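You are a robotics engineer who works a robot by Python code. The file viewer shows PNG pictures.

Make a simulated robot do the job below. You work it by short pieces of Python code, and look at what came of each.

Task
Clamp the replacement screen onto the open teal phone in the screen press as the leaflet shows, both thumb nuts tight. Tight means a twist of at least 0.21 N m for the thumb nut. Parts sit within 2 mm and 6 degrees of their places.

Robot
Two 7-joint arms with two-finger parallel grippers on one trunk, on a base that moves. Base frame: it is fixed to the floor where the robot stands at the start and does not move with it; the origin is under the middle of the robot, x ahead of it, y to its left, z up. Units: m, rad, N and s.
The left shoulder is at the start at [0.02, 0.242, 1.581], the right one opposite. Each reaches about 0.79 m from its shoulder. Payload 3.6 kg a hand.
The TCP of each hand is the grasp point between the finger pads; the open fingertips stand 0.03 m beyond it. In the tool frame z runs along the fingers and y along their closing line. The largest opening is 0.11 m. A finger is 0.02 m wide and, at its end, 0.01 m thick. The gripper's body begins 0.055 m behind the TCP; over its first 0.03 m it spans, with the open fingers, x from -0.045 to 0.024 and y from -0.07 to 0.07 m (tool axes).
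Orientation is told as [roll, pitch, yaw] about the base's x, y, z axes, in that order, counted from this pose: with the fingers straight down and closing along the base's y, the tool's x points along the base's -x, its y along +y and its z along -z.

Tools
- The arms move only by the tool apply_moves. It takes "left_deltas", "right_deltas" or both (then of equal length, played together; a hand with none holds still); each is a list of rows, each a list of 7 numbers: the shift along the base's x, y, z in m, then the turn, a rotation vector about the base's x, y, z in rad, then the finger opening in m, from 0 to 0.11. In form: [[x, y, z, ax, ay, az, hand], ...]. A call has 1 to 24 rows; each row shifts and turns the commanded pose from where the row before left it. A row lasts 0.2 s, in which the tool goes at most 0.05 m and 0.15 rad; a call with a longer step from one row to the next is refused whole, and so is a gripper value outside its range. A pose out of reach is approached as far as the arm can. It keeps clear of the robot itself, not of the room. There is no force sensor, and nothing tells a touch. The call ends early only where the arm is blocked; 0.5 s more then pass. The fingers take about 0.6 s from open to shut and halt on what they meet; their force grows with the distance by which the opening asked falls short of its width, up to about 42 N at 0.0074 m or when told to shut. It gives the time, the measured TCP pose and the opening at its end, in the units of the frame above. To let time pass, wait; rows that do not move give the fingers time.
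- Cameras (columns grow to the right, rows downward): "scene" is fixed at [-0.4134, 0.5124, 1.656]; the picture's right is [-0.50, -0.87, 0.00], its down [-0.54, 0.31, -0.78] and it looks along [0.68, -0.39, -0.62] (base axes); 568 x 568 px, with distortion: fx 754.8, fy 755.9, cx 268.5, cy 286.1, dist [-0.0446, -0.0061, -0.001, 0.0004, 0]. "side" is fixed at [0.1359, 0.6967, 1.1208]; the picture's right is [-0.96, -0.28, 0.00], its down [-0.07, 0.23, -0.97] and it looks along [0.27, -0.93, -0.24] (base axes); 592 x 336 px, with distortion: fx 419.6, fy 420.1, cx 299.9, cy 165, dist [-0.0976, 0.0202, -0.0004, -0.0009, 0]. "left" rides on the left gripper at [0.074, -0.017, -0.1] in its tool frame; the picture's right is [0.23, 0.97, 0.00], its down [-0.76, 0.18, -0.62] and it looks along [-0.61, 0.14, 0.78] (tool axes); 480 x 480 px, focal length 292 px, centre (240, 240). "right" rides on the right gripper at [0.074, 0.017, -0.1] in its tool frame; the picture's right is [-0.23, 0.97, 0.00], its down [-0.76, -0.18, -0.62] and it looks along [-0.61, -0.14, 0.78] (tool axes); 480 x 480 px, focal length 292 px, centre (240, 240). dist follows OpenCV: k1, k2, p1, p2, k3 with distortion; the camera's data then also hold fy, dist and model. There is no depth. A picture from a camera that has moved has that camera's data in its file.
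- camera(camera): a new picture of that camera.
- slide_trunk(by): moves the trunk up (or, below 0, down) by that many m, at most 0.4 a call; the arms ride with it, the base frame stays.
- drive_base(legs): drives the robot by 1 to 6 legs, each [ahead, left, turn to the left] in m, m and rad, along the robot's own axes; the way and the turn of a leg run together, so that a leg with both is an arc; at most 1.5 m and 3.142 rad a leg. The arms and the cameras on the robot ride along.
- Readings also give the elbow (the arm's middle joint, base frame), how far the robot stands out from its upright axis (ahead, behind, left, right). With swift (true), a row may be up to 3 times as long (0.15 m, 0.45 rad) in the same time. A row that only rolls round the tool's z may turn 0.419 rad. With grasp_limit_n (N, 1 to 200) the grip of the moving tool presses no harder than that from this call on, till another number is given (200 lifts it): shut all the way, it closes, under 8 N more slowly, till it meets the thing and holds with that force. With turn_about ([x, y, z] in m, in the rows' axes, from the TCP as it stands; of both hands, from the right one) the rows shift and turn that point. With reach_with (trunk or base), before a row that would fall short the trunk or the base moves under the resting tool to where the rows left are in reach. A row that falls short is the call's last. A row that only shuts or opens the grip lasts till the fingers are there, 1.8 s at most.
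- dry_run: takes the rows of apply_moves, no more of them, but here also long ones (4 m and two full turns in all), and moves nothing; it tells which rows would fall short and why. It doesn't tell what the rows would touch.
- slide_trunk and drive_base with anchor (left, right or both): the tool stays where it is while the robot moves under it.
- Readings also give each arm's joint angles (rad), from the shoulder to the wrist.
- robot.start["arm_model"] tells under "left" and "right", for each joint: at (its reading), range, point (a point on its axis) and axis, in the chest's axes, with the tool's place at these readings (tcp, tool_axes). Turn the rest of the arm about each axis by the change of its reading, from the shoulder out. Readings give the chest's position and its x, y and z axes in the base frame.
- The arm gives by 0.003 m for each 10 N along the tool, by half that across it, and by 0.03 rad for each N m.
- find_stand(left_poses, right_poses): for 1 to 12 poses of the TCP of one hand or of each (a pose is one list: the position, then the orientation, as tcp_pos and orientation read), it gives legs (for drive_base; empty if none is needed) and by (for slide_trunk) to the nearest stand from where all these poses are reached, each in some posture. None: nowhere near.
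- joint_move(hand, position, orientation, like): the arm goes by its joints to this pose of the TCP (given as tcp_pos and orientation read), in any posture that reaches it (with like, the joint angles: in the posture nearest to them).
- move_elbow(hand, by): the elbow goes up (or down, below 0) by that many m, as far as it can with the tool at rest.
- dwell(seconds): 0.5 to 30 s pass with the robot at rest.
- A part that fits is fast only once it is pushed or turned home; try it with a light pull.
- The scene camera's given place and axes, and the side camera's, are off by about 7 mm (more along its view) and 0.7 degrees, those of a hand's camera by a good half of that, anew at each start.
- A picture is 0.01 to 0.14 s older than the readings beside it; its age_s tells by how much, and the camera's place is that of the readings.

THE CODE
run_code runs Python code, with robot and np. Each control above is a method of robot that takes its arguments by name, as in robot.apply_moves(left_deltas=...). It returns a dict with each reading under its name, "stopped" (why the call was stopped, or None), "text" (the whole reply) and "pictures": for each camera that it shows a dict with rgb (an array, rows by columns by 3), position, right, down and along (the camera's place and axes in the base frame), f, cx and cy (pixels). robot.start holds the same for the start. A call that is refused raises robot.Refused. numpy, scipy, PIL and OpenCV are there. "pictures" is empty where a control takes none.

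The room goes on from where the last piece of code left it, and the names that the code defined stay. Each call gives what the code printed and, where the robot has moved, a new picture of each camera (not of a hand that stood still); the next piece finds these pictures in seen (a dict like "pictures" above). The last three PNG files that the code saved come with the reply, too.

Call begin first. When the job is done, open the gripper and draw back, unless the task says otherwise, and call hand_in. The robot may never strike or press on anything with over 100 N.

Request:
begin()

```text
The code runs in /workdir/runs/start0.
clock: 0.0
left_tcp_pos: [0.3452, 0.0431, 1.1458]
left_orientation: [-0.002, 0.002, 0.0]
left_gripper_width: 0.1101
left_joint angles: [0.206, -0.093, -0.567, 1.635, 0.915, -2.36, 1.463]
left_elbow: [0.1081, 0.197, 1.2853]
right_tcp_pos: [0.4101, -0.3577, 1.1359]
right_orientation: [-0.001, 0.0, 0.0]
right_gripper_width: 0.1102
right_joint angles: [0.592, 0.881, -0.956, 1.501, 1.484, -1.587, 0.969]
right_elbow: [0.1528, -0.4652, 1.4126]
trunk travel left (down, up): [-0.694, 0.069]
robot x, y, heading: [0.0003, 0.0, -0.006]
stands out: [0.469, 0.325, 0.3, 0.543]
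chest position: [0.0008, -0.0001, 1.5822]
chest axes: [[1.0, 0.0, -0.0016], [0.0, 1.0, 0.0002], [0.0016, -0.0002, 1.0]]
at 0 s; pictures: scene, right, left, side
```

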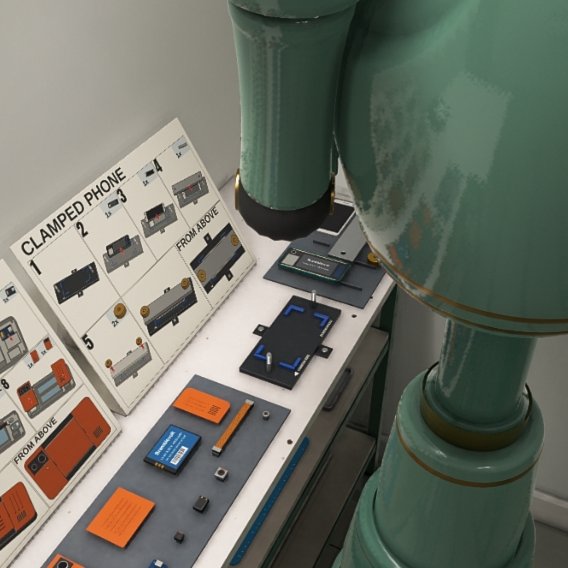

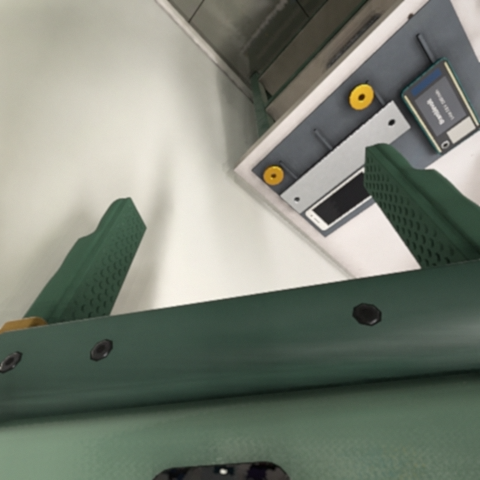

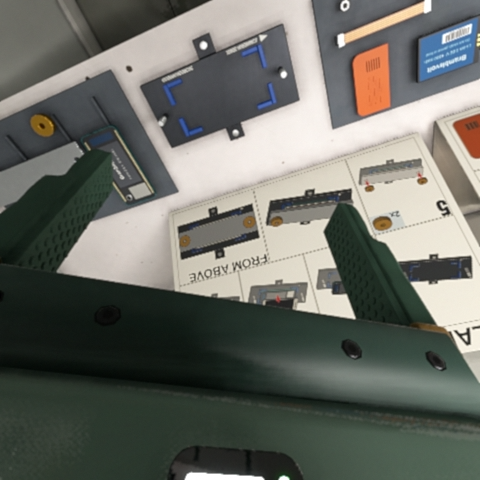

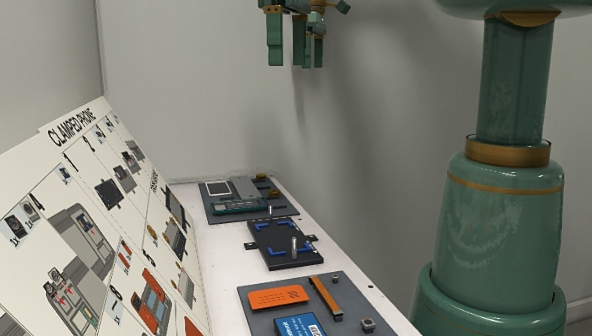

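```python
from PIL import Image
import cv2
print(robot.start.keys())
P=robot.start['pictures']
for k,v in P.items():
    print(k,{a:(b if a!='rgb' else b.shape) for a,b in v.items()})
def crop(p,box,s,name):
    im=Image.fromarray(p['rgb'] if isinstance(p,dict) else p).crop(box)
    im=im.resize((int(im.width*s),int(im.height*s)),Image.LANCZOS); im.save(name)
crop(P['scene'],(0,110,280,420),4,'a.png')
crop(P['scene'],(220,180,420,400),5,'b.png')
crop(P['left'],(150,120,480,340),4,'c.png')
print(robot.start['arm_model'])
```

```text
dict_keys(['stopped', 'text', 'clock', 'left_tcp_pos', 'left_orientation', 'left_gripper_width', 'left_joint angles', 'left_elbow', 'right_tcp_pos', 'right_orientation', 'right_gripper_width', 'right_joint angles', 'right_elbow', 'trunk travel left (down, up)', 'robot x, y, heading', 'stands out', 'chest position', 'chest axes', 'pictures', 'arm_model'])
scene {'position': array([-0.4134,  0.5124,  1.656 ]), 'right': array([-0.5005, -0.8657,  0.    ]), 'down': array([-0.541 ,  0.3127, -0.7807]), 'along': array([ 0.6759, -0.3907, -0.6249]), 'f': 754.8, 'cx': 268.5, 'cy': 286.1, 'fy': 755.9, 'dist': array([-0.0446, -0.0061, -0.001 ,  0.0004,  0.    ]), 'model': 'radial', 'age_s': 0.104, 'rgb': (568, 568, 3)}
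right {'position': array([ 0.338 , -0.3414,  1.2383]), 'right': array([2.271e-01, 9.739e-01, 1.000e-04]), 'down': array([ 0.7623, -0.1778,  0.6224]), 'along': array([ 0.606 , -0.1412, -0.7827]), 'f': 291.8, 'cx': 240.0, 'cy': 240.0, 'age_s': 0.048, 'rgb': (480, 480, 3)}
left {'position': array([0.2723, 0.0245, 1.2465]), 'right': array([-2.275e-01,  9.738e-01,  6.000e-04]), 'down': array([0.762 , 0.1776, 0.6228]), 'along': array([ 0.6063,  0.1421, -0.7824]), 'f': 291.8, 'cx': 240.0, 'cy': 240.0, 'age_s': 0.032, 'rgb': (480, 480, 3)}
side {'position': array([0.1359, 0.6967, 1.1208]), 'right': array([-0.9602, -0.2792,  0.    ]), 'down': array([-0.068 ,  0.2338, -0.9699]), 'along': array([ 0.2707, -0.9313, -0.2435]), 'f': 419.6, 'cx': 299.9, 'cy': 165.0, 'fy': 420.1, 'dist': array([-0.0976,  0.0202, -0.0004, -0.0009,  0.    ]), 'model': 'radial', 'age_s': 0.104, 'rgb': (336, 592, 3)}
{'left': {'at': [0.2056, -0.0925, -0.56671, 1.6345, 0.91508, -2.35916, 1.46328], 'range': [[-1.15192, 2.96706], [-0.40143, 2.56563], [-2.56563, 2.56563], [0.03491, 2.51327], [-2.86234, 2.86234], [-2.86234, 2.86234], [-3.00197, 3.00197]], 'point': [[0.0195, 0.174, 0.0002], [0.0195, 0.242, 0.0002], [0.0386, 0.2333, -0.091], [0.1068, 0.1975, -0.2974], [0.1881, 0.1452, -0.2993], [0.345, 0.0419, -0.2439], [0.3451, 0.0419, -0.2989]], 'axis': [[0.0, -1.0, 0.0002], [0.9789, 0.0, 0.2045], [-0.2036, 0.0925, 0.9747], [-0.5414, -0.8401, -0.0334], [-0.8011, 0.5275, -0.2828], [-0.8617, -0.093, 0.4988], [-0.0016, -0.0001, 1.0]], 'slides': [False, False, False, False, False, False, False], 'tcp': [0.3453, 0.0419, -0.4339], 'tool_axes': [[-1.0, -0.0001, -0.0015], [-0.0001, 1.0, 0.0001], [0.0016, 0.0001, -1.0]]}, 'right': {'at': [0.59202, 0.88087, -0.95557, 1.50098, 1.48336, -1.58703, 0.96866], 'range': [[-1.15192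, 2.96706], [-0.40143, 2.56563], [-2.56563, 2.56563], [0.03491, 2.51327], [-2.86234, 2.86234], [-2.86234, 2.86234], [-3.00197, 3.00197]], 'point': [[0.0195, -0.1734, 0.0003], [0.0195, -0.2414, 0.0003], [0.0528, -0.3136, -0.0491], [0.1546, -0.467, -0.1703], [0.2419, -0.4476, -0.207], [0.409, -0.3566, -0.2534], [0.4091, -0.3567, -0.3084]], 'axis': [[0.0, -1.0, 0.0002], [-0.8297, -0.0001, -0.5582], [0.3553, -0.7714, -0.5279], [0.4291, -0.3672, 0.8253], [0.8532, 0.4646, -0.2369], [0.715, -0.4905, -0.4983], [0.0019, -0.0011, -1.0]], 'slides': [False, False, False, False, False, False, False], 'tcp': [0.4093, -0.3568, -0.4434], 'tool_axes': [[-1.0, -0.0008, -0.0019], [-0.0008, 1.0, -0.0011], [0.0019, -0.0011, -1.0]]}}
at 0 s; pictures: a.png, b.png, c.png
```

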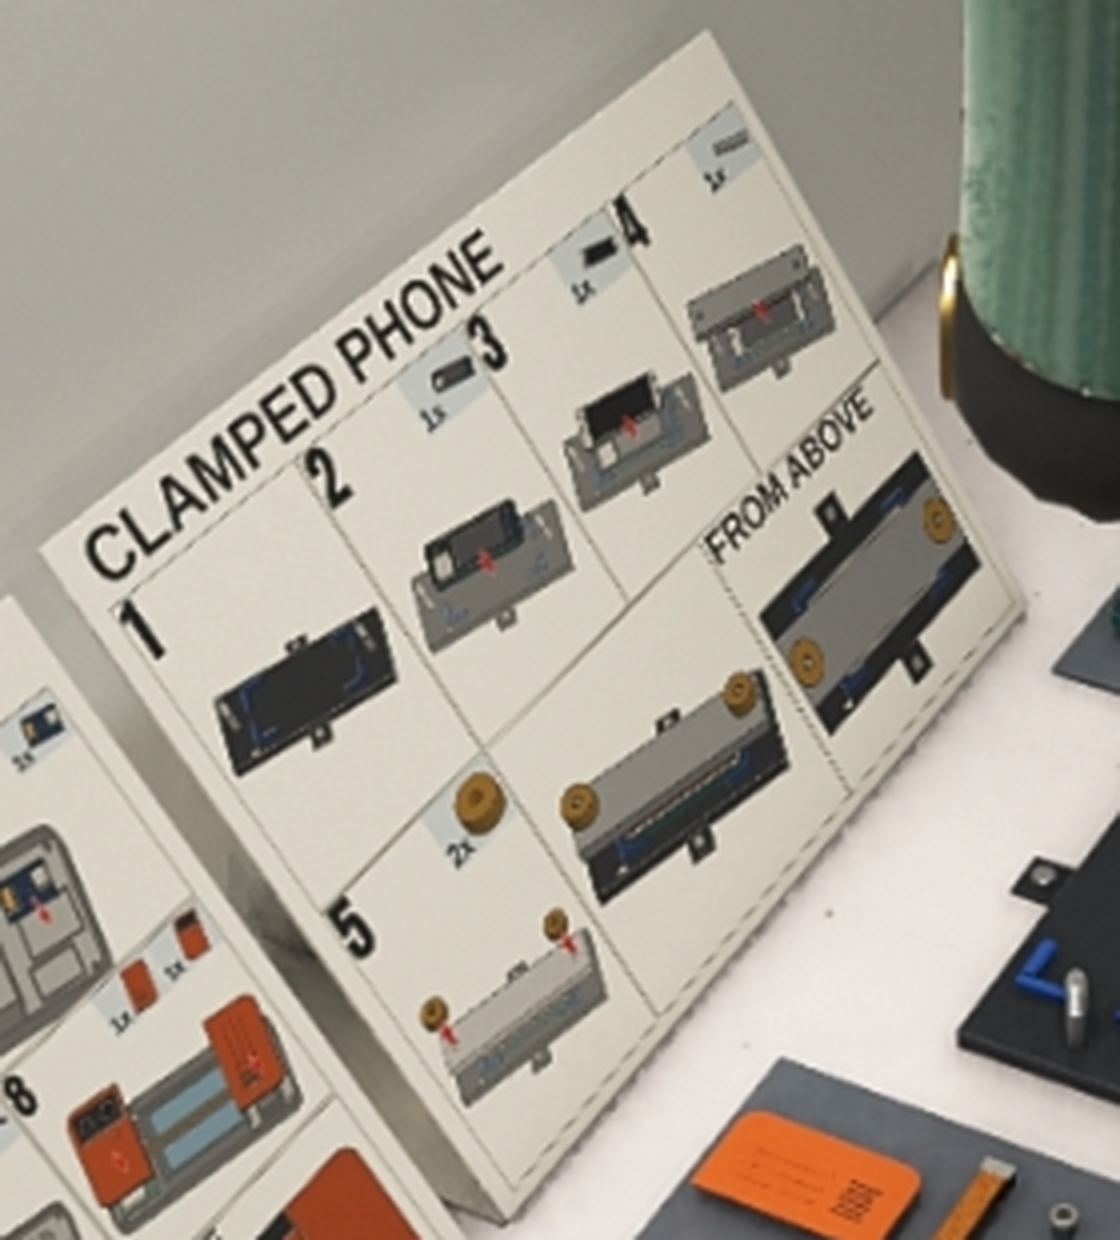

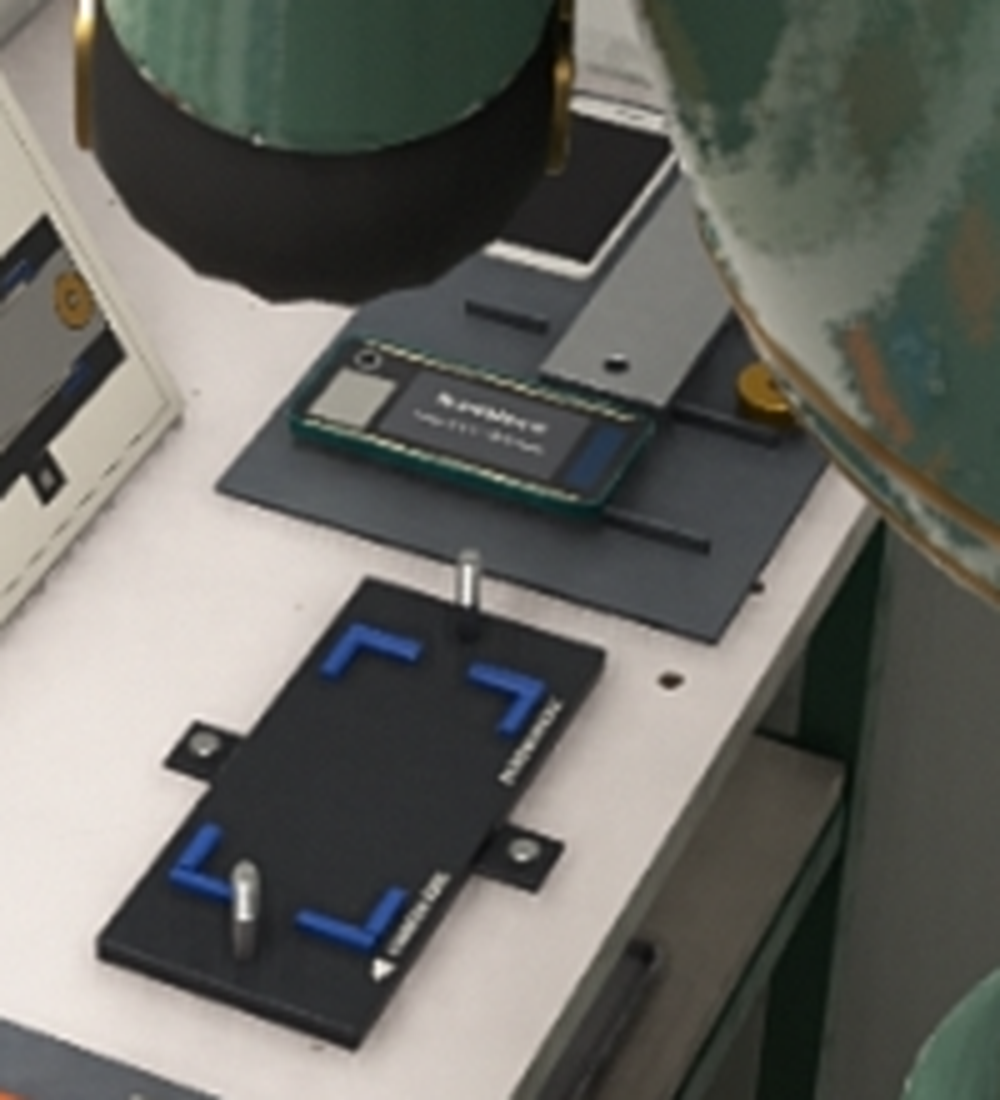

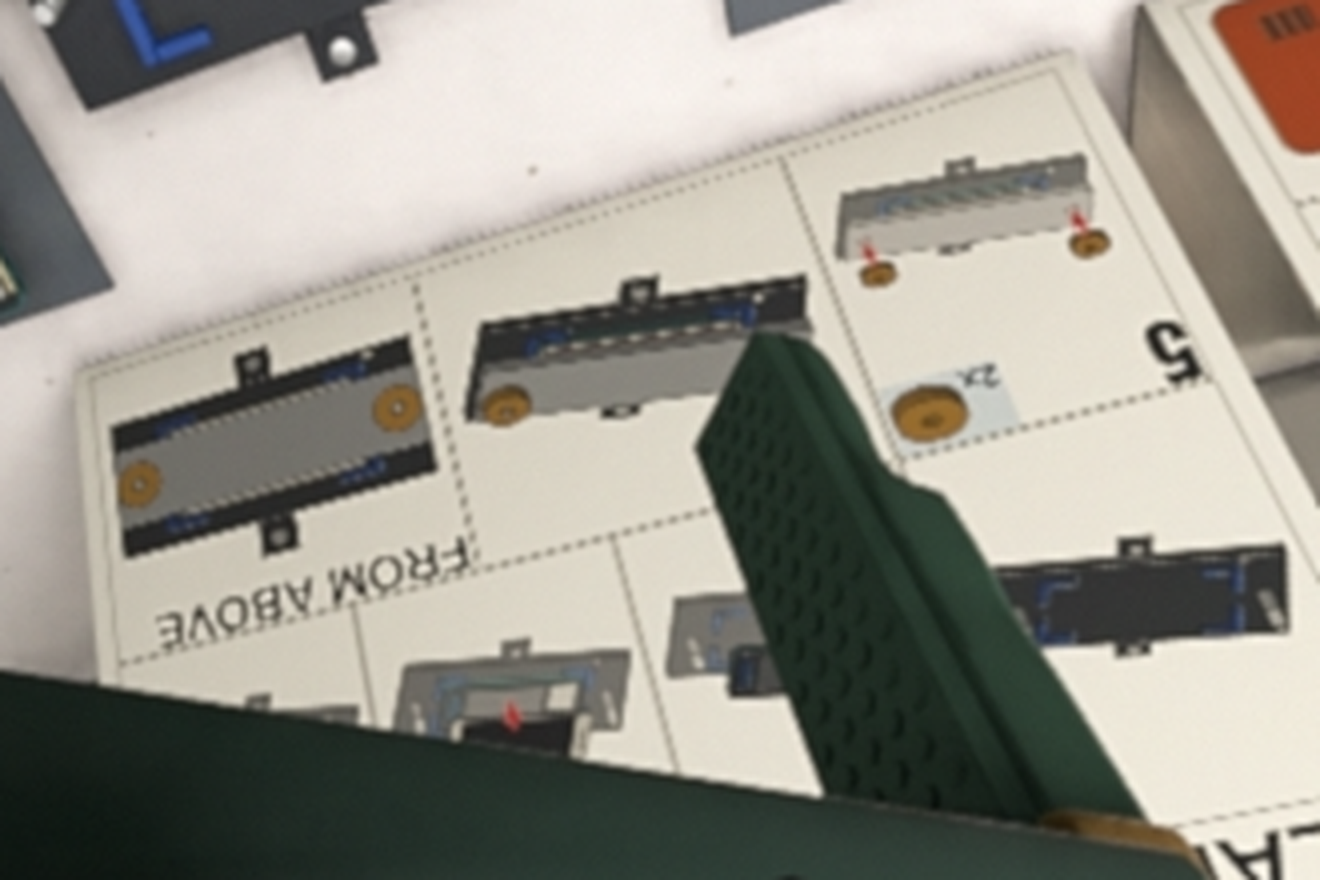

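```python
from scipy.spatial.transform import Rotation as Rot
from scipy.optimize import least_squares
np.set_printoptions(precision=4,suppress=True,linewidth=150)
def Kd(p):
    K=np.array([[p['f'],0,p['cx']],[0,p.get('fy',p['f']),p['cy']],[0,0,1.]])
    return K,np.array(p.get('dist',np.zeros(5)),float)
def Rc(p):
    M=np.array([p['right'],p['down'],p['along']],float).T
    u,s,vt=np.linalg.svd(M); return u@vt
def ray(p,uv):
    K,d=Kd(p)
    n=cv2.undistortPoints(np.array([[uv]],float),K,d)[0,0]
    v=Rc(p)@np.array([n[0],n[1],1]); return np.array(p['position'],float),v/np.linalg.norm(v)
def onz(p,uv,z):
    o,v=ray(p,uv); return o+v*(z-o[2])/v[2]
def proj(p,X):
    K,d=Kd(p); X=np.atleast_2d(X).astype(float)
    c=(X-p['position'])@Rc(p)
    x=c[:,0]/c[:,2]; y=c[:,1]/c[:,2]; r2=x*x+y*y
    k=1+d[0]*r2+d[1]*r2**2+d[4]*r2**3
    xd=x*k+2*d[2]*x*y+d[3]*(r2+2*x*x); yd=y*k+d[2]*(r2+2*y*y)+2*d[3]*x*y
    return np.stack([K[0,0]*xd+K[0,2],K[1,1]*yd+K[1,2]],1)
def tri(obs):
    A=np.zeros((3,3));b=np.zeros(3)
    for p,uv in obs:
        o,v=ray(p,uv);M=np.eye(3)-np.outer(v,v);A+=M;b+=M@o
    X=np.linalg.solve(A,b)
    return X,[np.round(proj(p,X)[0]-uv,1).tolist() for p,uv in obs]
def ortho(p,z,xr,yr,res=0.0005,name=None,grid=0.02):
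    # picture up = +x, left = +y
    xs=np.arange(xr[1],xr[0],-res); ys=np.arange(yr[1],yr[0],-res)
    Xg,Yg=np.meshgrid(xs,ys,indexing='ij')
    uv=proj(p,np.stack([Xg.ravel(),Yg.ravel(),np.full(Xg.size,z)],1)).reshape(*Xg.shape,2).astype(np.float32)
    im=cv2.remap(np.ascontiguousarray(p['rgb']),uv[...,0],uv[...,1],cv2.INTER_CUBIC)
    if grid:
        for x in np.arange(np.ceil(xr[0]/grid)*grid,xr[1],grid):
            r=int(round((xr[1]-x)/res)); cv2.line(im,(0,r),(8,r),(255,0,0),1); cv2.putText(im,'%.3f'%x,(10,r+4),0,0.35,(255,0,0),1)
        for y in np.arange(np.ceil(yr[0]/grid)*grid,yr[1],grid):
            c=int(round((yr[1]-y)/res)); cv2.line(im,(c,0),(c,8),(255,0,0),1); cv2.putText(im,'%.3f'%y,(c-18,20),0,0.35,(255,0,0),1)
    if name: Image.fromarray(im).save(name)
    return im
S0=P
print(tri([(P['scene'],(324.8,349.8)),(P['left'],(203,45))]))
print(tri([(P['scene'],(260.8,328.6)),(P['left'],(235.5,132.5))]))
print(tri([(P['scene'],(269,354)),(P['left'],(283,74)),(P['side'],(294,238))]))
print(tri([(P['scene'],(313.8,291)),(P['left'],(161,123)),(P['side'],(270,206))]))
print(tri([(P['scene'],(373,257)),(P['left'],(42,125)),(P['right'],(361,96))]))
```

```text
(array([ 0.3174, -0.0139,  0.8059]), [[-1.2, -0.1], [-1.1, -1.4]])
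(array([0.4145, 0.0503, 0.8063]), [[-0.8, -0.3], [-0.5, -0.8]])
(array([0.3222, 0.0888, 0.8396]), [[-1.4, 1.0], [-1.4, -0.4], [0.3, -0.9]])
(array([ 0.4168, -0.0544,  0.8377]), [[-1.4, 2.4], [-2.0, 0.3], [0.1, -1.3]])
(array([ 0.4575, -0.2119,  0.8323]), [[-0.5, -0.7], [0.5, -0.1], [-0.8, -0.8]])
at 0 s; pictures: none, as the robot has not moved
```

```python
R0=np.diag([-1.,1,-1])
def Rof(o): return Rot.from_euler('xyz',o).as_matrix()@R0
def oof(R): return Rot.from_matrix(R@R0).as_euler('xyz')
def Ryaw(yaw,pitch=0,roll=0): return Rof([roll,pitch,yaw])
last=robot.start
cmd={h:dict(p=np.array(last[h+'_tcp_pos']),R=Rof(last[h+'_orientation']),g=0.11) for h in('left','right')}
a=ortho(P['left'],0.81,(0.2,0.7),(-0.4,0.3),0.001,grid=0.05)
b=ortho(P['right'],0.81,(0.2,0.7),(-0.45,0.25),0.001,grid=0.05)
Image.fromarray(np.vstack([a,b])).save('a.png')
# leaflet corners
print(tri([(P['scene'],(255.5,262)),(P['left'],(169,211))]))
print(tri([(P['scene'],(126,416)),(P['left'],(418,132))]))
print(tri([(P['scene'],(177,118)),(P['side'],(103,96))]))
print(tri([(P['scene'],(10,247)),(P['side'],(38,128))]))
print(last['text'])
```

```text
(array([ 0.5777, -0.0334,  0.8077]), [[0.5, 0.2], [0.3, 0.5]])
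(array([0.3526, 0.3185, 0.7997]), [[-1.1, -0.8], [-0.4, -1.3]])
(array([0.7187, 0.0423, 1.0589]), [[0.6, 0.7], [-0.7, -0.6]])
(array([0.4788, 0.4019, 1.0614]), [[-0.2, -0.2], [0.3, 0.2]])
clock: 0.0
left_tcp_pos: [0.3452, 0.0431, 1.1458]
left_orientation: [-0.002, 0.002, 0.0]
left_gripper_width: 0.1101
left_joint angles: [0.206, -0.093, -0.567, 1.635, 0.915, -2.36, 1.463]
left_elbow: [0.1081, 0.197, 1.2853]
right_tcp_pos: [0.4101, -0.3577, 1.1359]
right_orientation: [-0.001, 0.0, 0.0]
right_gripper_width: 0.1102
right_joint angles: [0.592, 0.881, -0.956, 1.501, 1.484, -1.587, 0.969]
right_elbow: [0.1528, -0.4652, 1.4126]
trunk travel left (down, up): [-0.694, 0.069]
robot x, y, heading: [0.0003, 0.0, -0.006]
stands out: [0.469, 0.325, 0.3, 0.543]
chest position: [0.0008, -0.0001, 1.5822]
chest axes: [[1.0, 0.0, -0.0016], [0.0, 1.0, 0.0002], [0.0016, -0.0002, 1.0]]
at 0 s; pictures: a.png
```

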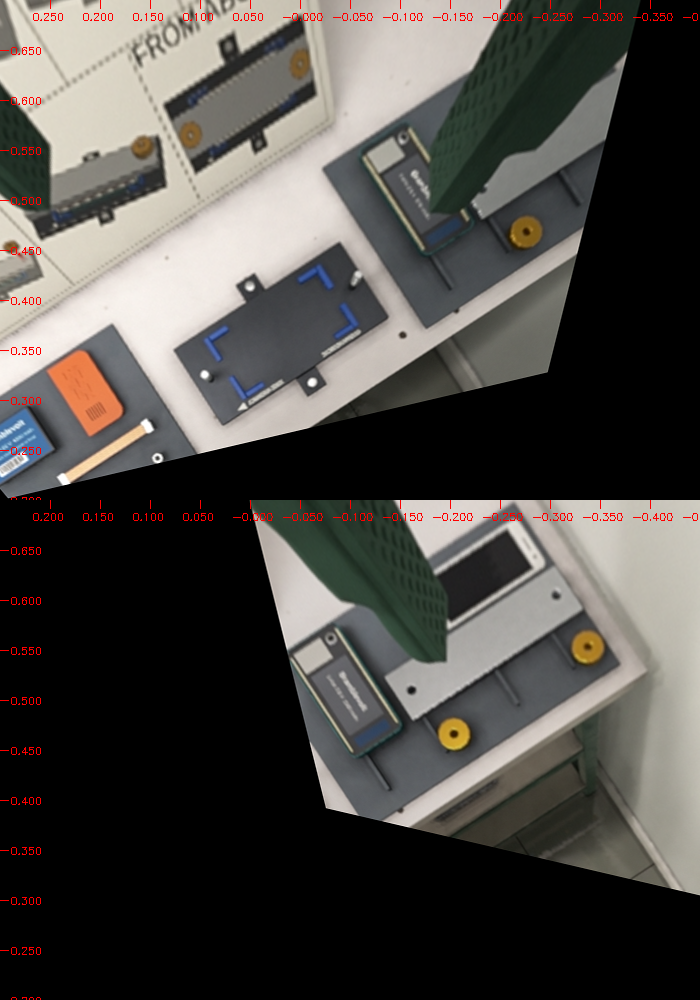

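```python
TH=np.radians(33)
def upd(r):
    global last
    last=r
    if r.get('stopped'): print('STOPPED:',r['stopped'])
    return r
def pose(h): return np.array(last[h+'_tcp_pos']),Rof(last[h+'_orientation'])
grip={'left':0.11,'right':0.11}
def rows_to(h,p=None,R=None,g=None,v=0.04,w=0.12,frm=None,nmin=1):
    p0,Rr=frm if frm is not None else pose(h)
    dp=np.zeros(3) if p is None else np.array(p,float)-p0
    dr=np.zeros(3) if R is None else Rot.from_matrix(R@Rr.T).as_rotvec()
    n=max(nmin,int(np.ceil(np.linalg.norm(dp)/v)),int(np.ceil(np.linalg.norm(dr)/w)))
    g=grip[h] if g is None else g
    return [[*map(float,dp/n),*map(float,dr/n),float(g)] for _ in range(n)]
def play(h,rows,**kw):
    for i in range(0,len(rows),24):
        r=upd(robot.apply_moves(**{h+'_deltas':rows[i:i+24]},**kw))
        grip[h]=rows[min(i+23,len(rows)-1)][6]
        if r.get('stopped'): break
    return r
def st(h):
    print(h,'p',np.array(last[h+'_tcp_pos']),'o(deg)',np.degrees(last[h+'_orientation']).round(2),'g',last[h+'_gripper_width'],'q',last[h+'_joint angles'],'elb',last[h+'_elbow'],'t',last['clock'])
def goto(h,p=None,R=None,g=None,v=0.04,w=0.12,quiet=False,**kw):
    r=play(h,rows_to(h,p,R,g,v,w),**kw)
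    if not quiet: st(h)
    return r
def dry(h,p=None,R=None):
    r=robot.dry_run(**{h+'_deltas':rows_to(h,p,R,None,1,3)}); print(r['text']); return r
def cam(n):
    r=robot.camera(camera=n); return r['pictures'][n]
CAMT={'left':np.array([0.074,-0.017,-0.1]),'right':np.array([0.074,0.017,-0.1])}
Rl=Ryaw(TH,-np.radians(39))
print(Rl)
cp=np.array([0.548,0.192,0.961])+0.22*np.array([-0.72,-0.46,0.51])
pl=cp-Rl@CAMT['left']; print(pl)
dry('left',pl,Rl)
for p,y in [([0.51,-0.095,0.84],TH),([0.37,0.017,0.84],TH+np.pi/2),([0.61,-0.23,0.84],TH+np.pi/2),([0.61,-0.23,0.84],TH-np.pi/2)]:
    dry('right',p,Ryaw(y))
```

```text
[[-0.6518 -0.5446  0.5278]
 [-0.4233  0.8387  0.3428]
 [-0.6293  0.     -0.7771]]
[0.4814 0.1707 1.0421]
every row is in reach
right hand would fall short: row 1 (row 1: the arm is stretched; short by 0.196 m and 0.279 rad; the last pose is in reach with the trunk moved by -0.3 m; with reach_with the robot looks for a place from which the rows are in reach)
right hand would fall short: row 1 (row 1: the arm is stretched; short by 0.146 m and 0.646 rad; the last pose is in reach with the trunk moved by -0.5 m; with reach_with the robot looks for a place from which the rows are in reach)
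right hand would fall short: row 1 (row 1: the arm is stretched; short by 0.228 m and 1.292 rad; the last pose is in reach with the trunk moved by -0.4 m; with reach_with the robot looks for a place from which the rows are in reach)
right hand would fall short: row 1 (row 1: the arm is stretched; short by 0.226 m and 0.593 rad; the last pose is in reach with the trunk moved by -0.4 m; with reach_with the robot looks for a place from which the rows are in reach)
at 0 s; pictures: scene, side
```

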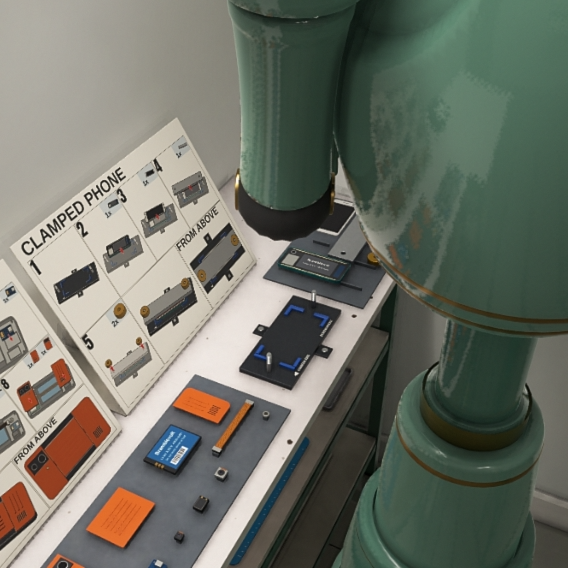

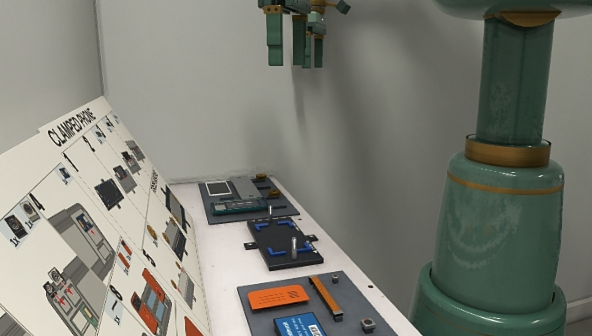

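```python
goto('left',pl,Rl)
p=cam('left'); L1=p
Image.fromarray(p['rgb'][:330][::-1,::-1]).resize((1440,990),Image.LANCZOS).save('a.png')
```

```text
left p [0.4836 0.17   1.0417] o(deg) [  0.06 -39.02  33.  ] g 0.1101 q [0.401, 0.103, -0.806, 1.03, 0.016, -1.304, 1.852] elb [0.1656, 0.254, 1.3006] t 2.1
at 2 s; pictures: scene, left, side, a.png
```

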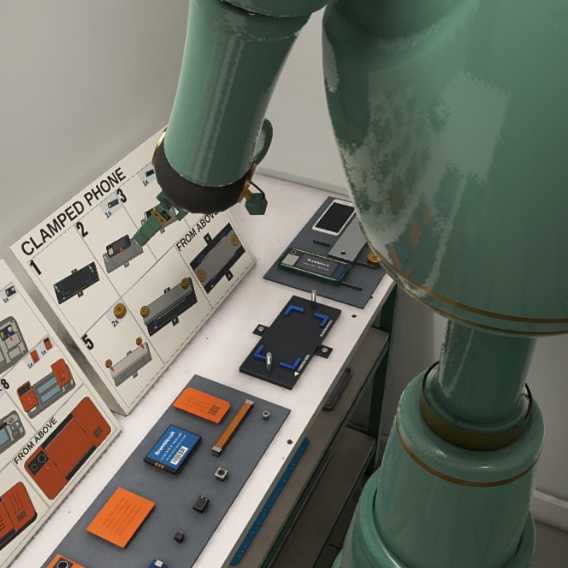

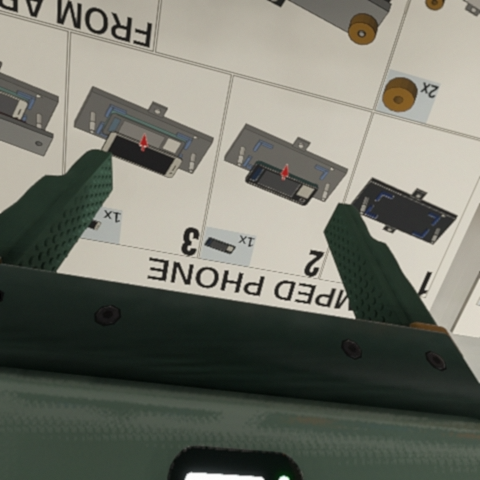

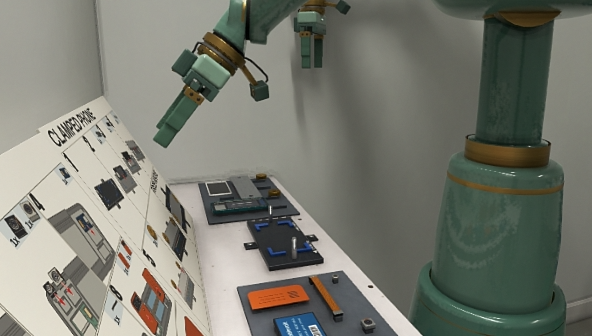

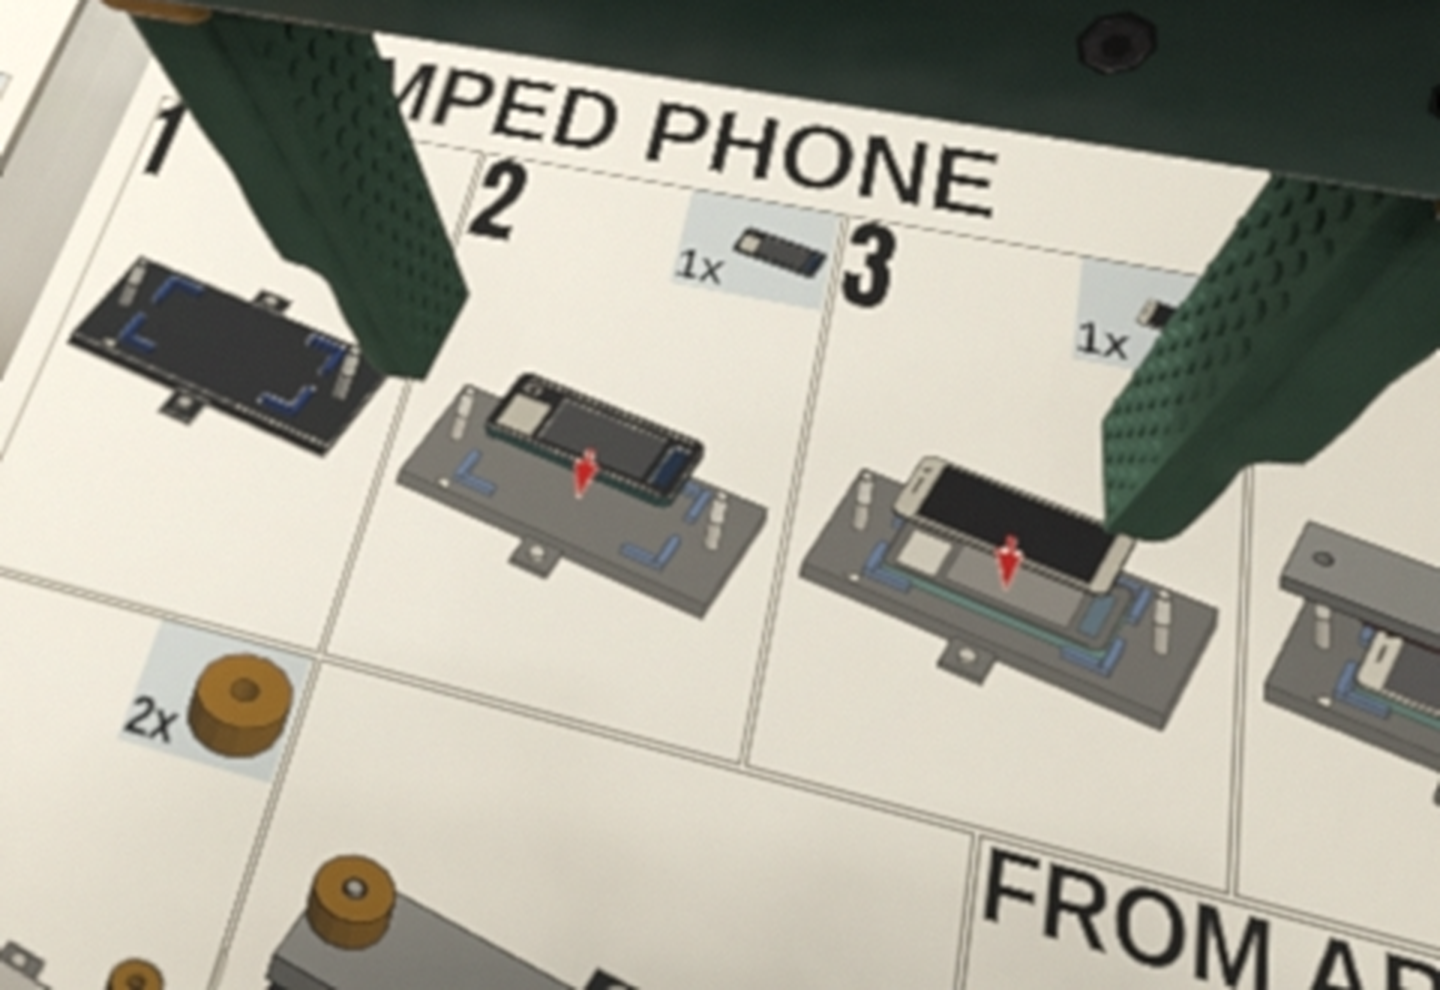

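```python
EA=np.array([np.cos(TH),np.sin(TH),0]); EL=np.array([-np.sin(TH),np.cos(TH),0]); EZ=np.array([0,0,1.])
goto('left',pl-0.105*EL+0.005*EA,Rl)
p=cam('left'); L2=p
Image.fromarray(p['rgb'][:280][::-1,::-1]).resize((1440,840),Image.LANCZOS).save('a.png')
up=np.array([0.134,0.079,0.26]);up/=np.linalg.norm(up)
pp=pl-0.05*EL-0.08*up-0.01*EA
dry('left',pp,Ryaw(TH,-np.radians(30)))
```

```text
left p [0.5325 0.0995 1.0452] o(deg) [ -0.06 -39.13  32.89] g 0.1101 q [0.752, -0.288, -0.866, 0.18, -0.138, -0.953, 1.941] elb [0.2354, 0.1312, 1.3788] t 3.3
every row is in reach
at 3 s; pictures: scene, left, side, a.png
```

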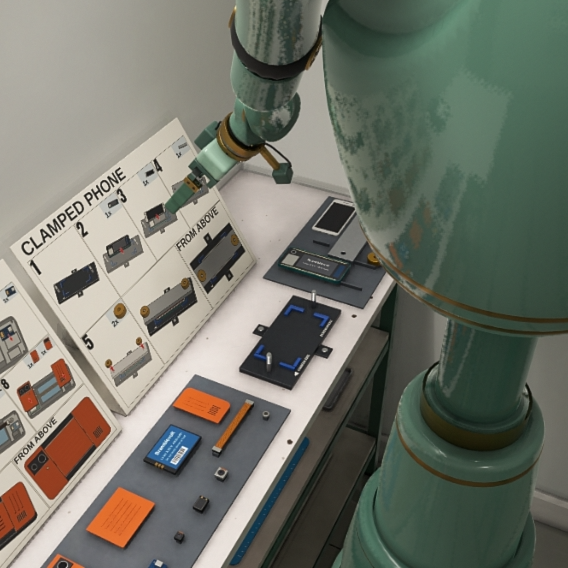

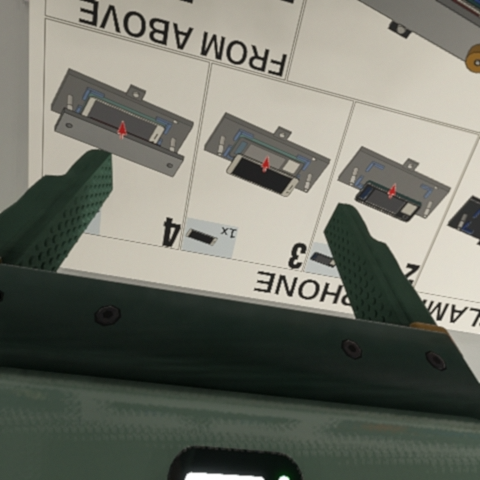

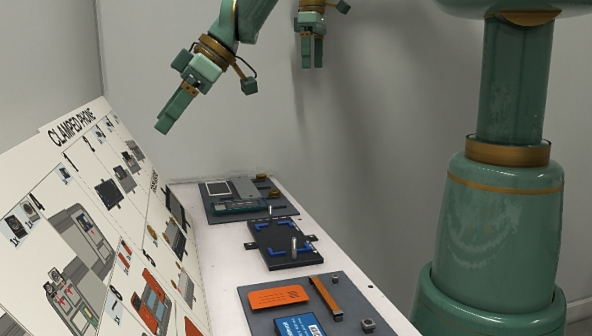

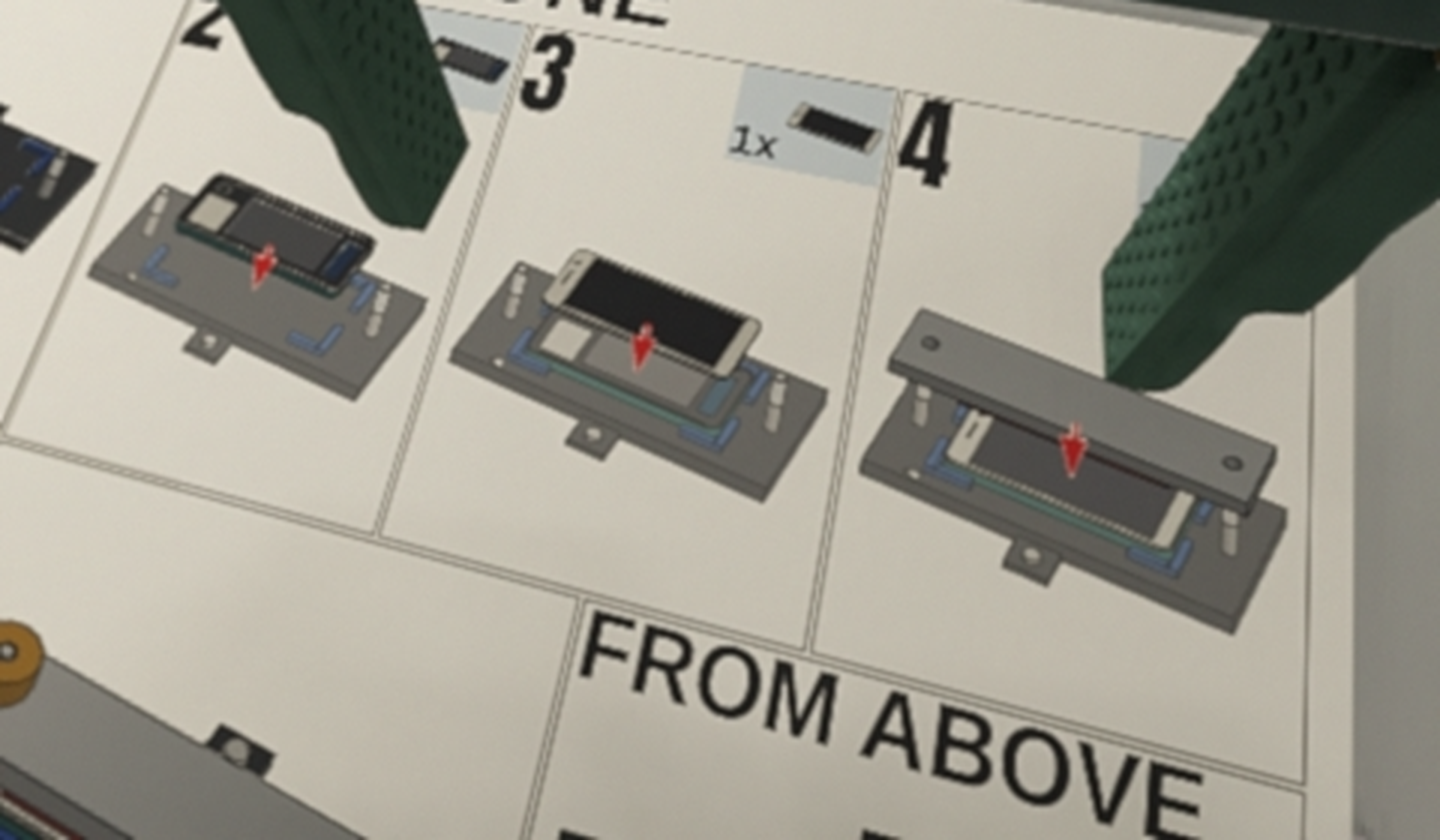

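```python
goto('left',pp,Ryaw(TH,-np.radians(30)))
p=cam('left'); L3=p
Image.fromarray(p['rgb'][:280][::-1,::-1]).resize((1440,840),Image.LANCZOS).save('a.png')
```

```text
left p [0.4626 0.1045 0.9727] o(deg) [  0.11 -30.42  33.17] g 0.1101 q [0.62, -0.243, -0.883, 0.208, -0.065, -0.871, 1.892] elb [0.2103, 0.1438, 1.3483] t 4.4
at 4 s; pictures: scene, left, side, a.png
```

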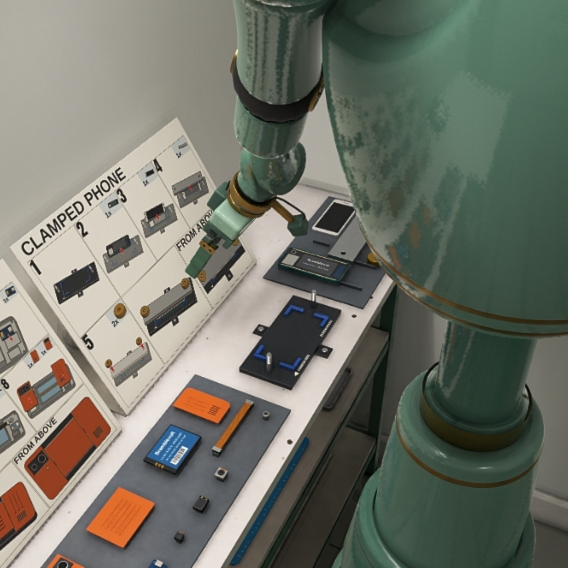

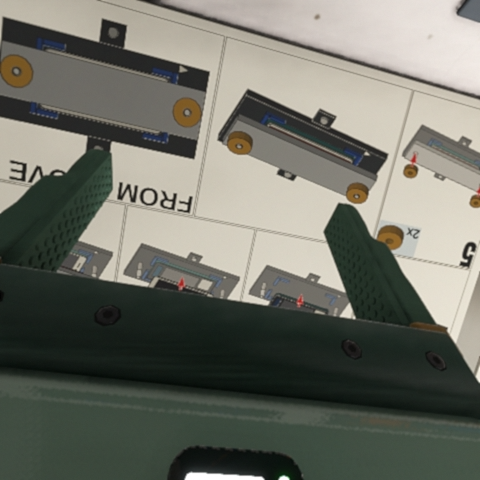

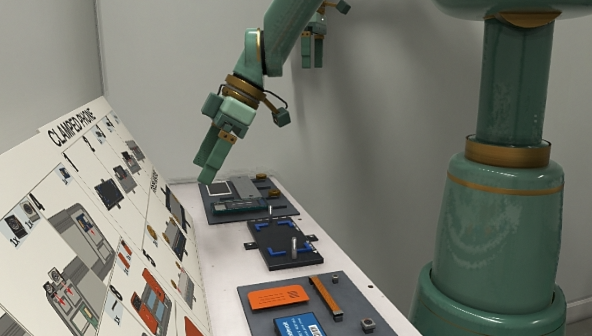

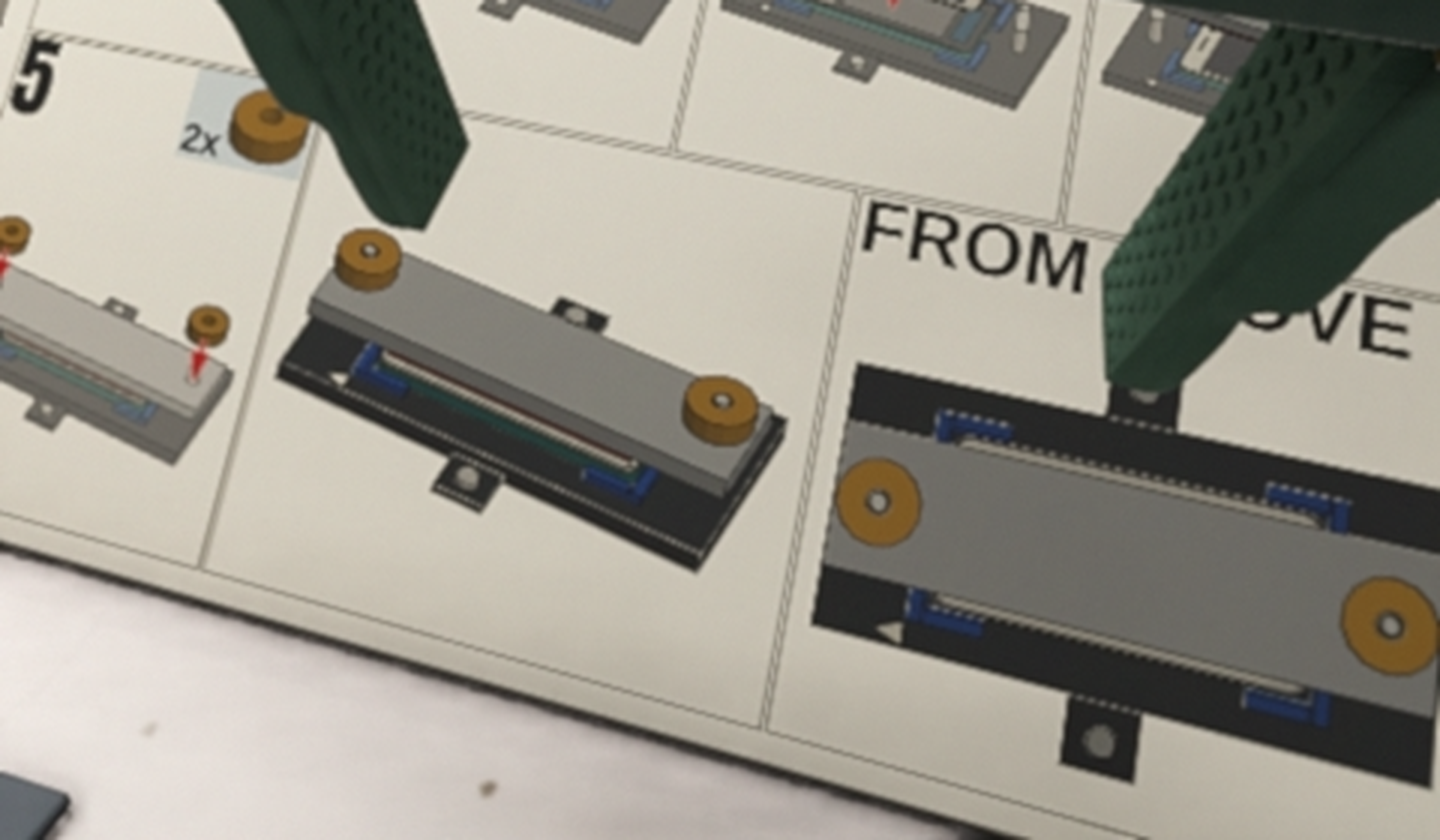

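```python
goto('left',[0.33,0.15,1.10],Ryaw(TH/2,-0.2))
goto('left',[0.30,0.30,1.15],Ryaw(0))
d=np.radians
poses=[[0.51,-0.095,0.84,0,0,d(33)],[0.37,0.017,0.84,0,0,d(123)],[0.37,0.017,0.84,0,0,d(-57)],[0.61,-0.23,0.835,0,0,d(-57)],[0.61,-0.23,0.835,0,0,d(123)],[0.545,-0.345,0.84,0,0,d(0)],[0.322,0.089,0.86,0,0,d(90)],[0.322,0.089,0.86,0,0,d(-90)],[0.417,-0.054,0.86,0,0,0],[0.37,0.017,1.0,0,0,0]]
r=robot.find_stand(right_poses=poses); print(r['text'])
```

```text
left p [0.3349 0.1488 1.0987] o(deg) [ -0.17 -11.17  16.16] g 0.1101 q [0.073, 0.276, -0.627, 1.798, 0.726, -1.913, 1.552] elb [0.0667, 0.3102, 1.2792] t 6.2
left p [0.2941 0.3003 1.1504] o(deg) [0.06 0.   0.29] g 0.1101 q [-0.045, 0.677, -0.33, 2.021, 1.323, -2.08, 1.239] elb [0.0341, 0.4285, 1.3299] t 7.7
legs: []
by: -0.6
at 8 s; pictures: scene, left, side
```

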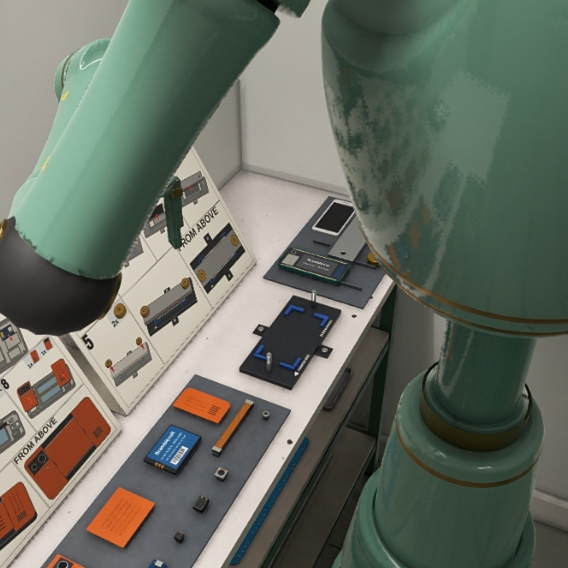

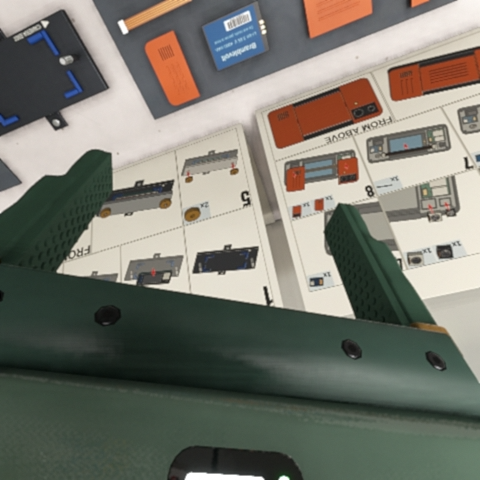

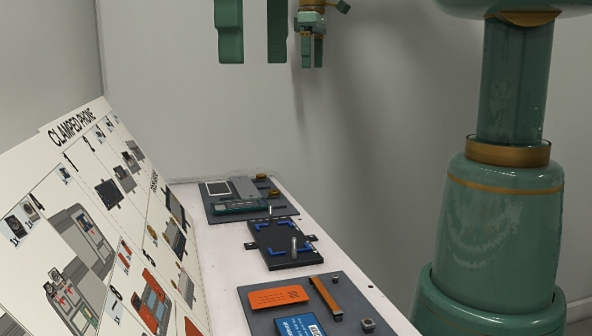

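```python
def settle(t=0.5): return upd(robot.dwell(seconds=t))
settle(); st('left')
Rr=Ryaw(d(-120),d(10))
dry('right',[0.36,-0.33,1.14],Rr)
Rr=Ryaw(d(130),d(10))
dry('right',[0.36,-0.33,1.14],Rr)
```

```text
left p [0.2943 0.2999 1.1501] o(deg) [0.17 0.   0.4 ] g 0.1101 q [-0.044, 0.677, -0.332, 2.019, 1.323, -2.084, 1.243] elb [0.036, 0.4304, 1.3323] t 8.2
every row is in reach
every row is in reach
at 8 s; pictures: scene, side
```

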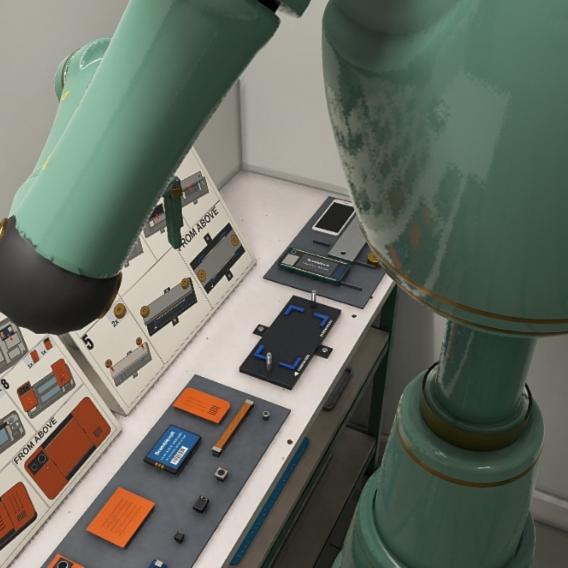

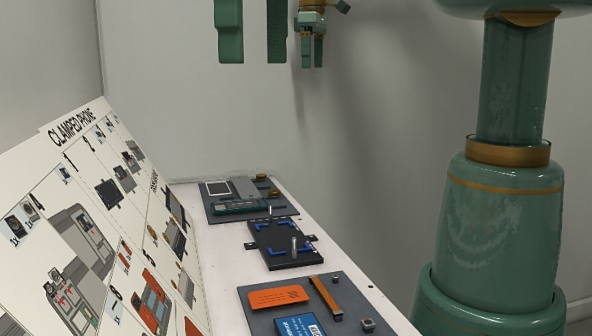

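```python
STD=('clock','left_','right_','trunk travel','robot x','stands out','chest ')
def upd(r):
    global last
    last=r
    ex=[l for l in r['text'].split('\n') if l.strip() and not l.startswith(STD)]
    if r.get('stopped') or ex: print('!!',r.get('stopped'),ex)
    return r
goto('right',[0.33,-0.28,1.14],Ryaw(d(130),d(10)))
settle();st('right')
print(last['text'])
```

```text
!! None ["right joints allow a turn about the tool's z of: [4.538, -2.269]"]
right p [ 0.331  -0.2782  1.14  ] o(deg) [  0.11  10.03 130.35] g 0.1102 q [0.588, 0.93, -1.241, 1.953, 1.201, -1.669, -0.724] elb [0.1454, -0.4761, 1.4107] t 12.5
right p [ 0.3309 -0.2782  1.1399] o(deg) [  0.11   9.91 130.06] g 0.1102 q [0.588, 0.93, -1.239, 1.953, 1.203, -1.669, -0.723] elb [0.1454, -0.4761, 1.4107] t 13.0
clock: 13.0
left_tcp_pos: [0.2953, 0.299, 1.1505]
left_orientation: [0.005, -0.002, 0.007]
left_gripper_width: 0.1101
left_joint angles: [-0.044, 0.675, -0.333, 2.019, 1.321, -2.082, 1.243]
left_elbow: [0.0357, 0.4308, 1.3304]
right_tcp_pos: [0.3309, -0.2782, 1.1399]
right_orientation: [0.002, 0.173, 2.27]
right_gripper_width: 0.1102
right_joint angles: [0.588, 0.93, -1.239, 1.953, 1.203, -1.669, -0.723]
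right_elbow: [0.1454, -0.4761, 1.4107]
trunk travel left (down, up): [-0.694, 0.069]
robot x, y, heading: [0.0003, 0.0, -0.006]
stands out: [0.391, 0.325, 0.506, 0.547]
chest position: [0.0001, 0.0013, 1.5823]
chest axes: [[1.0, 0.0, -0.0015], [0.0, 1.0, 0.0], [0.0015, 0.0, 1.0]]
at 13 s; pictures: scene, right, side
```

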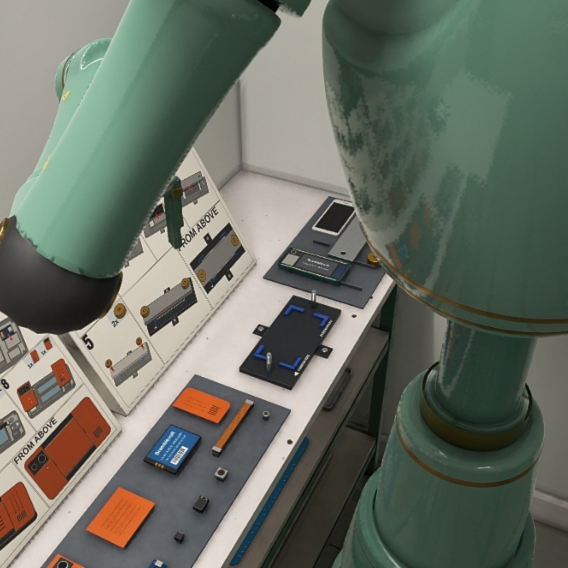

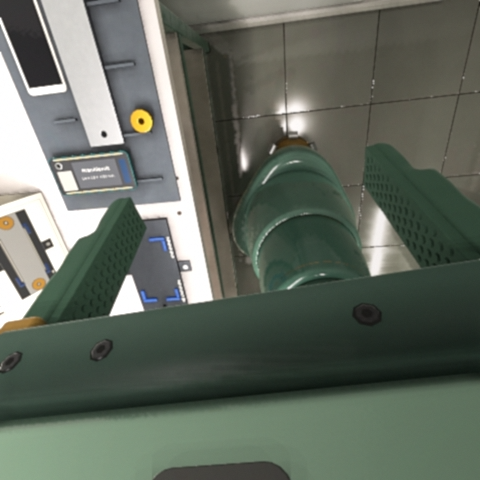

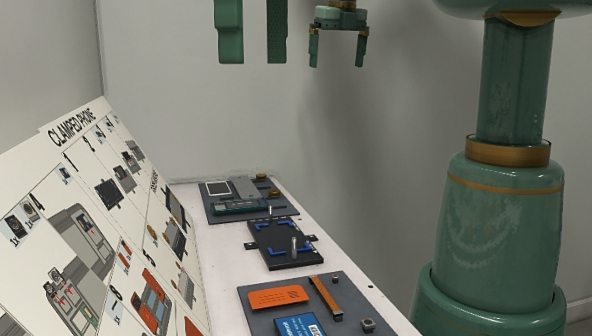

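```python
p=seen['right']; R1=p
crop(p,(140,0,480,310),3,'b.png')
a=ortho(p,0.0,(-0.5,0.8),(-0.9,0.5),0.002,grid=0.1)
b=ortho(p,0.15,(-0.5,0.8),(-0.9,0.5),0.002,grid=0.1)
Image.fromarray(np.hstack([a,b])).save('a.png')
for uv in [(200,33),(300,18),(400,5)]:
    X=onz(p,uv,0); print(X,X@EA,X@EL)
X=onz(S0['right'],(233,171),0.80);print(X,X@EA,X@EL)
```

```text
[ 0.5861 -0.374   0.    ] 0.2878949899050233 -0.6328967411298869
[ 0.2951 -0.5685  0.    ] -0.06211816026035011 -0.6374672947182486
[ 0.0173 -0.7475  0.    ] -0.3925963743890662 -0.6363791440568065
[ 0.5361 -0.3992  0.8   ] 0.23224958138691512 -0.6267733201813861
at 13 s; pictures: b.png, a.png
```

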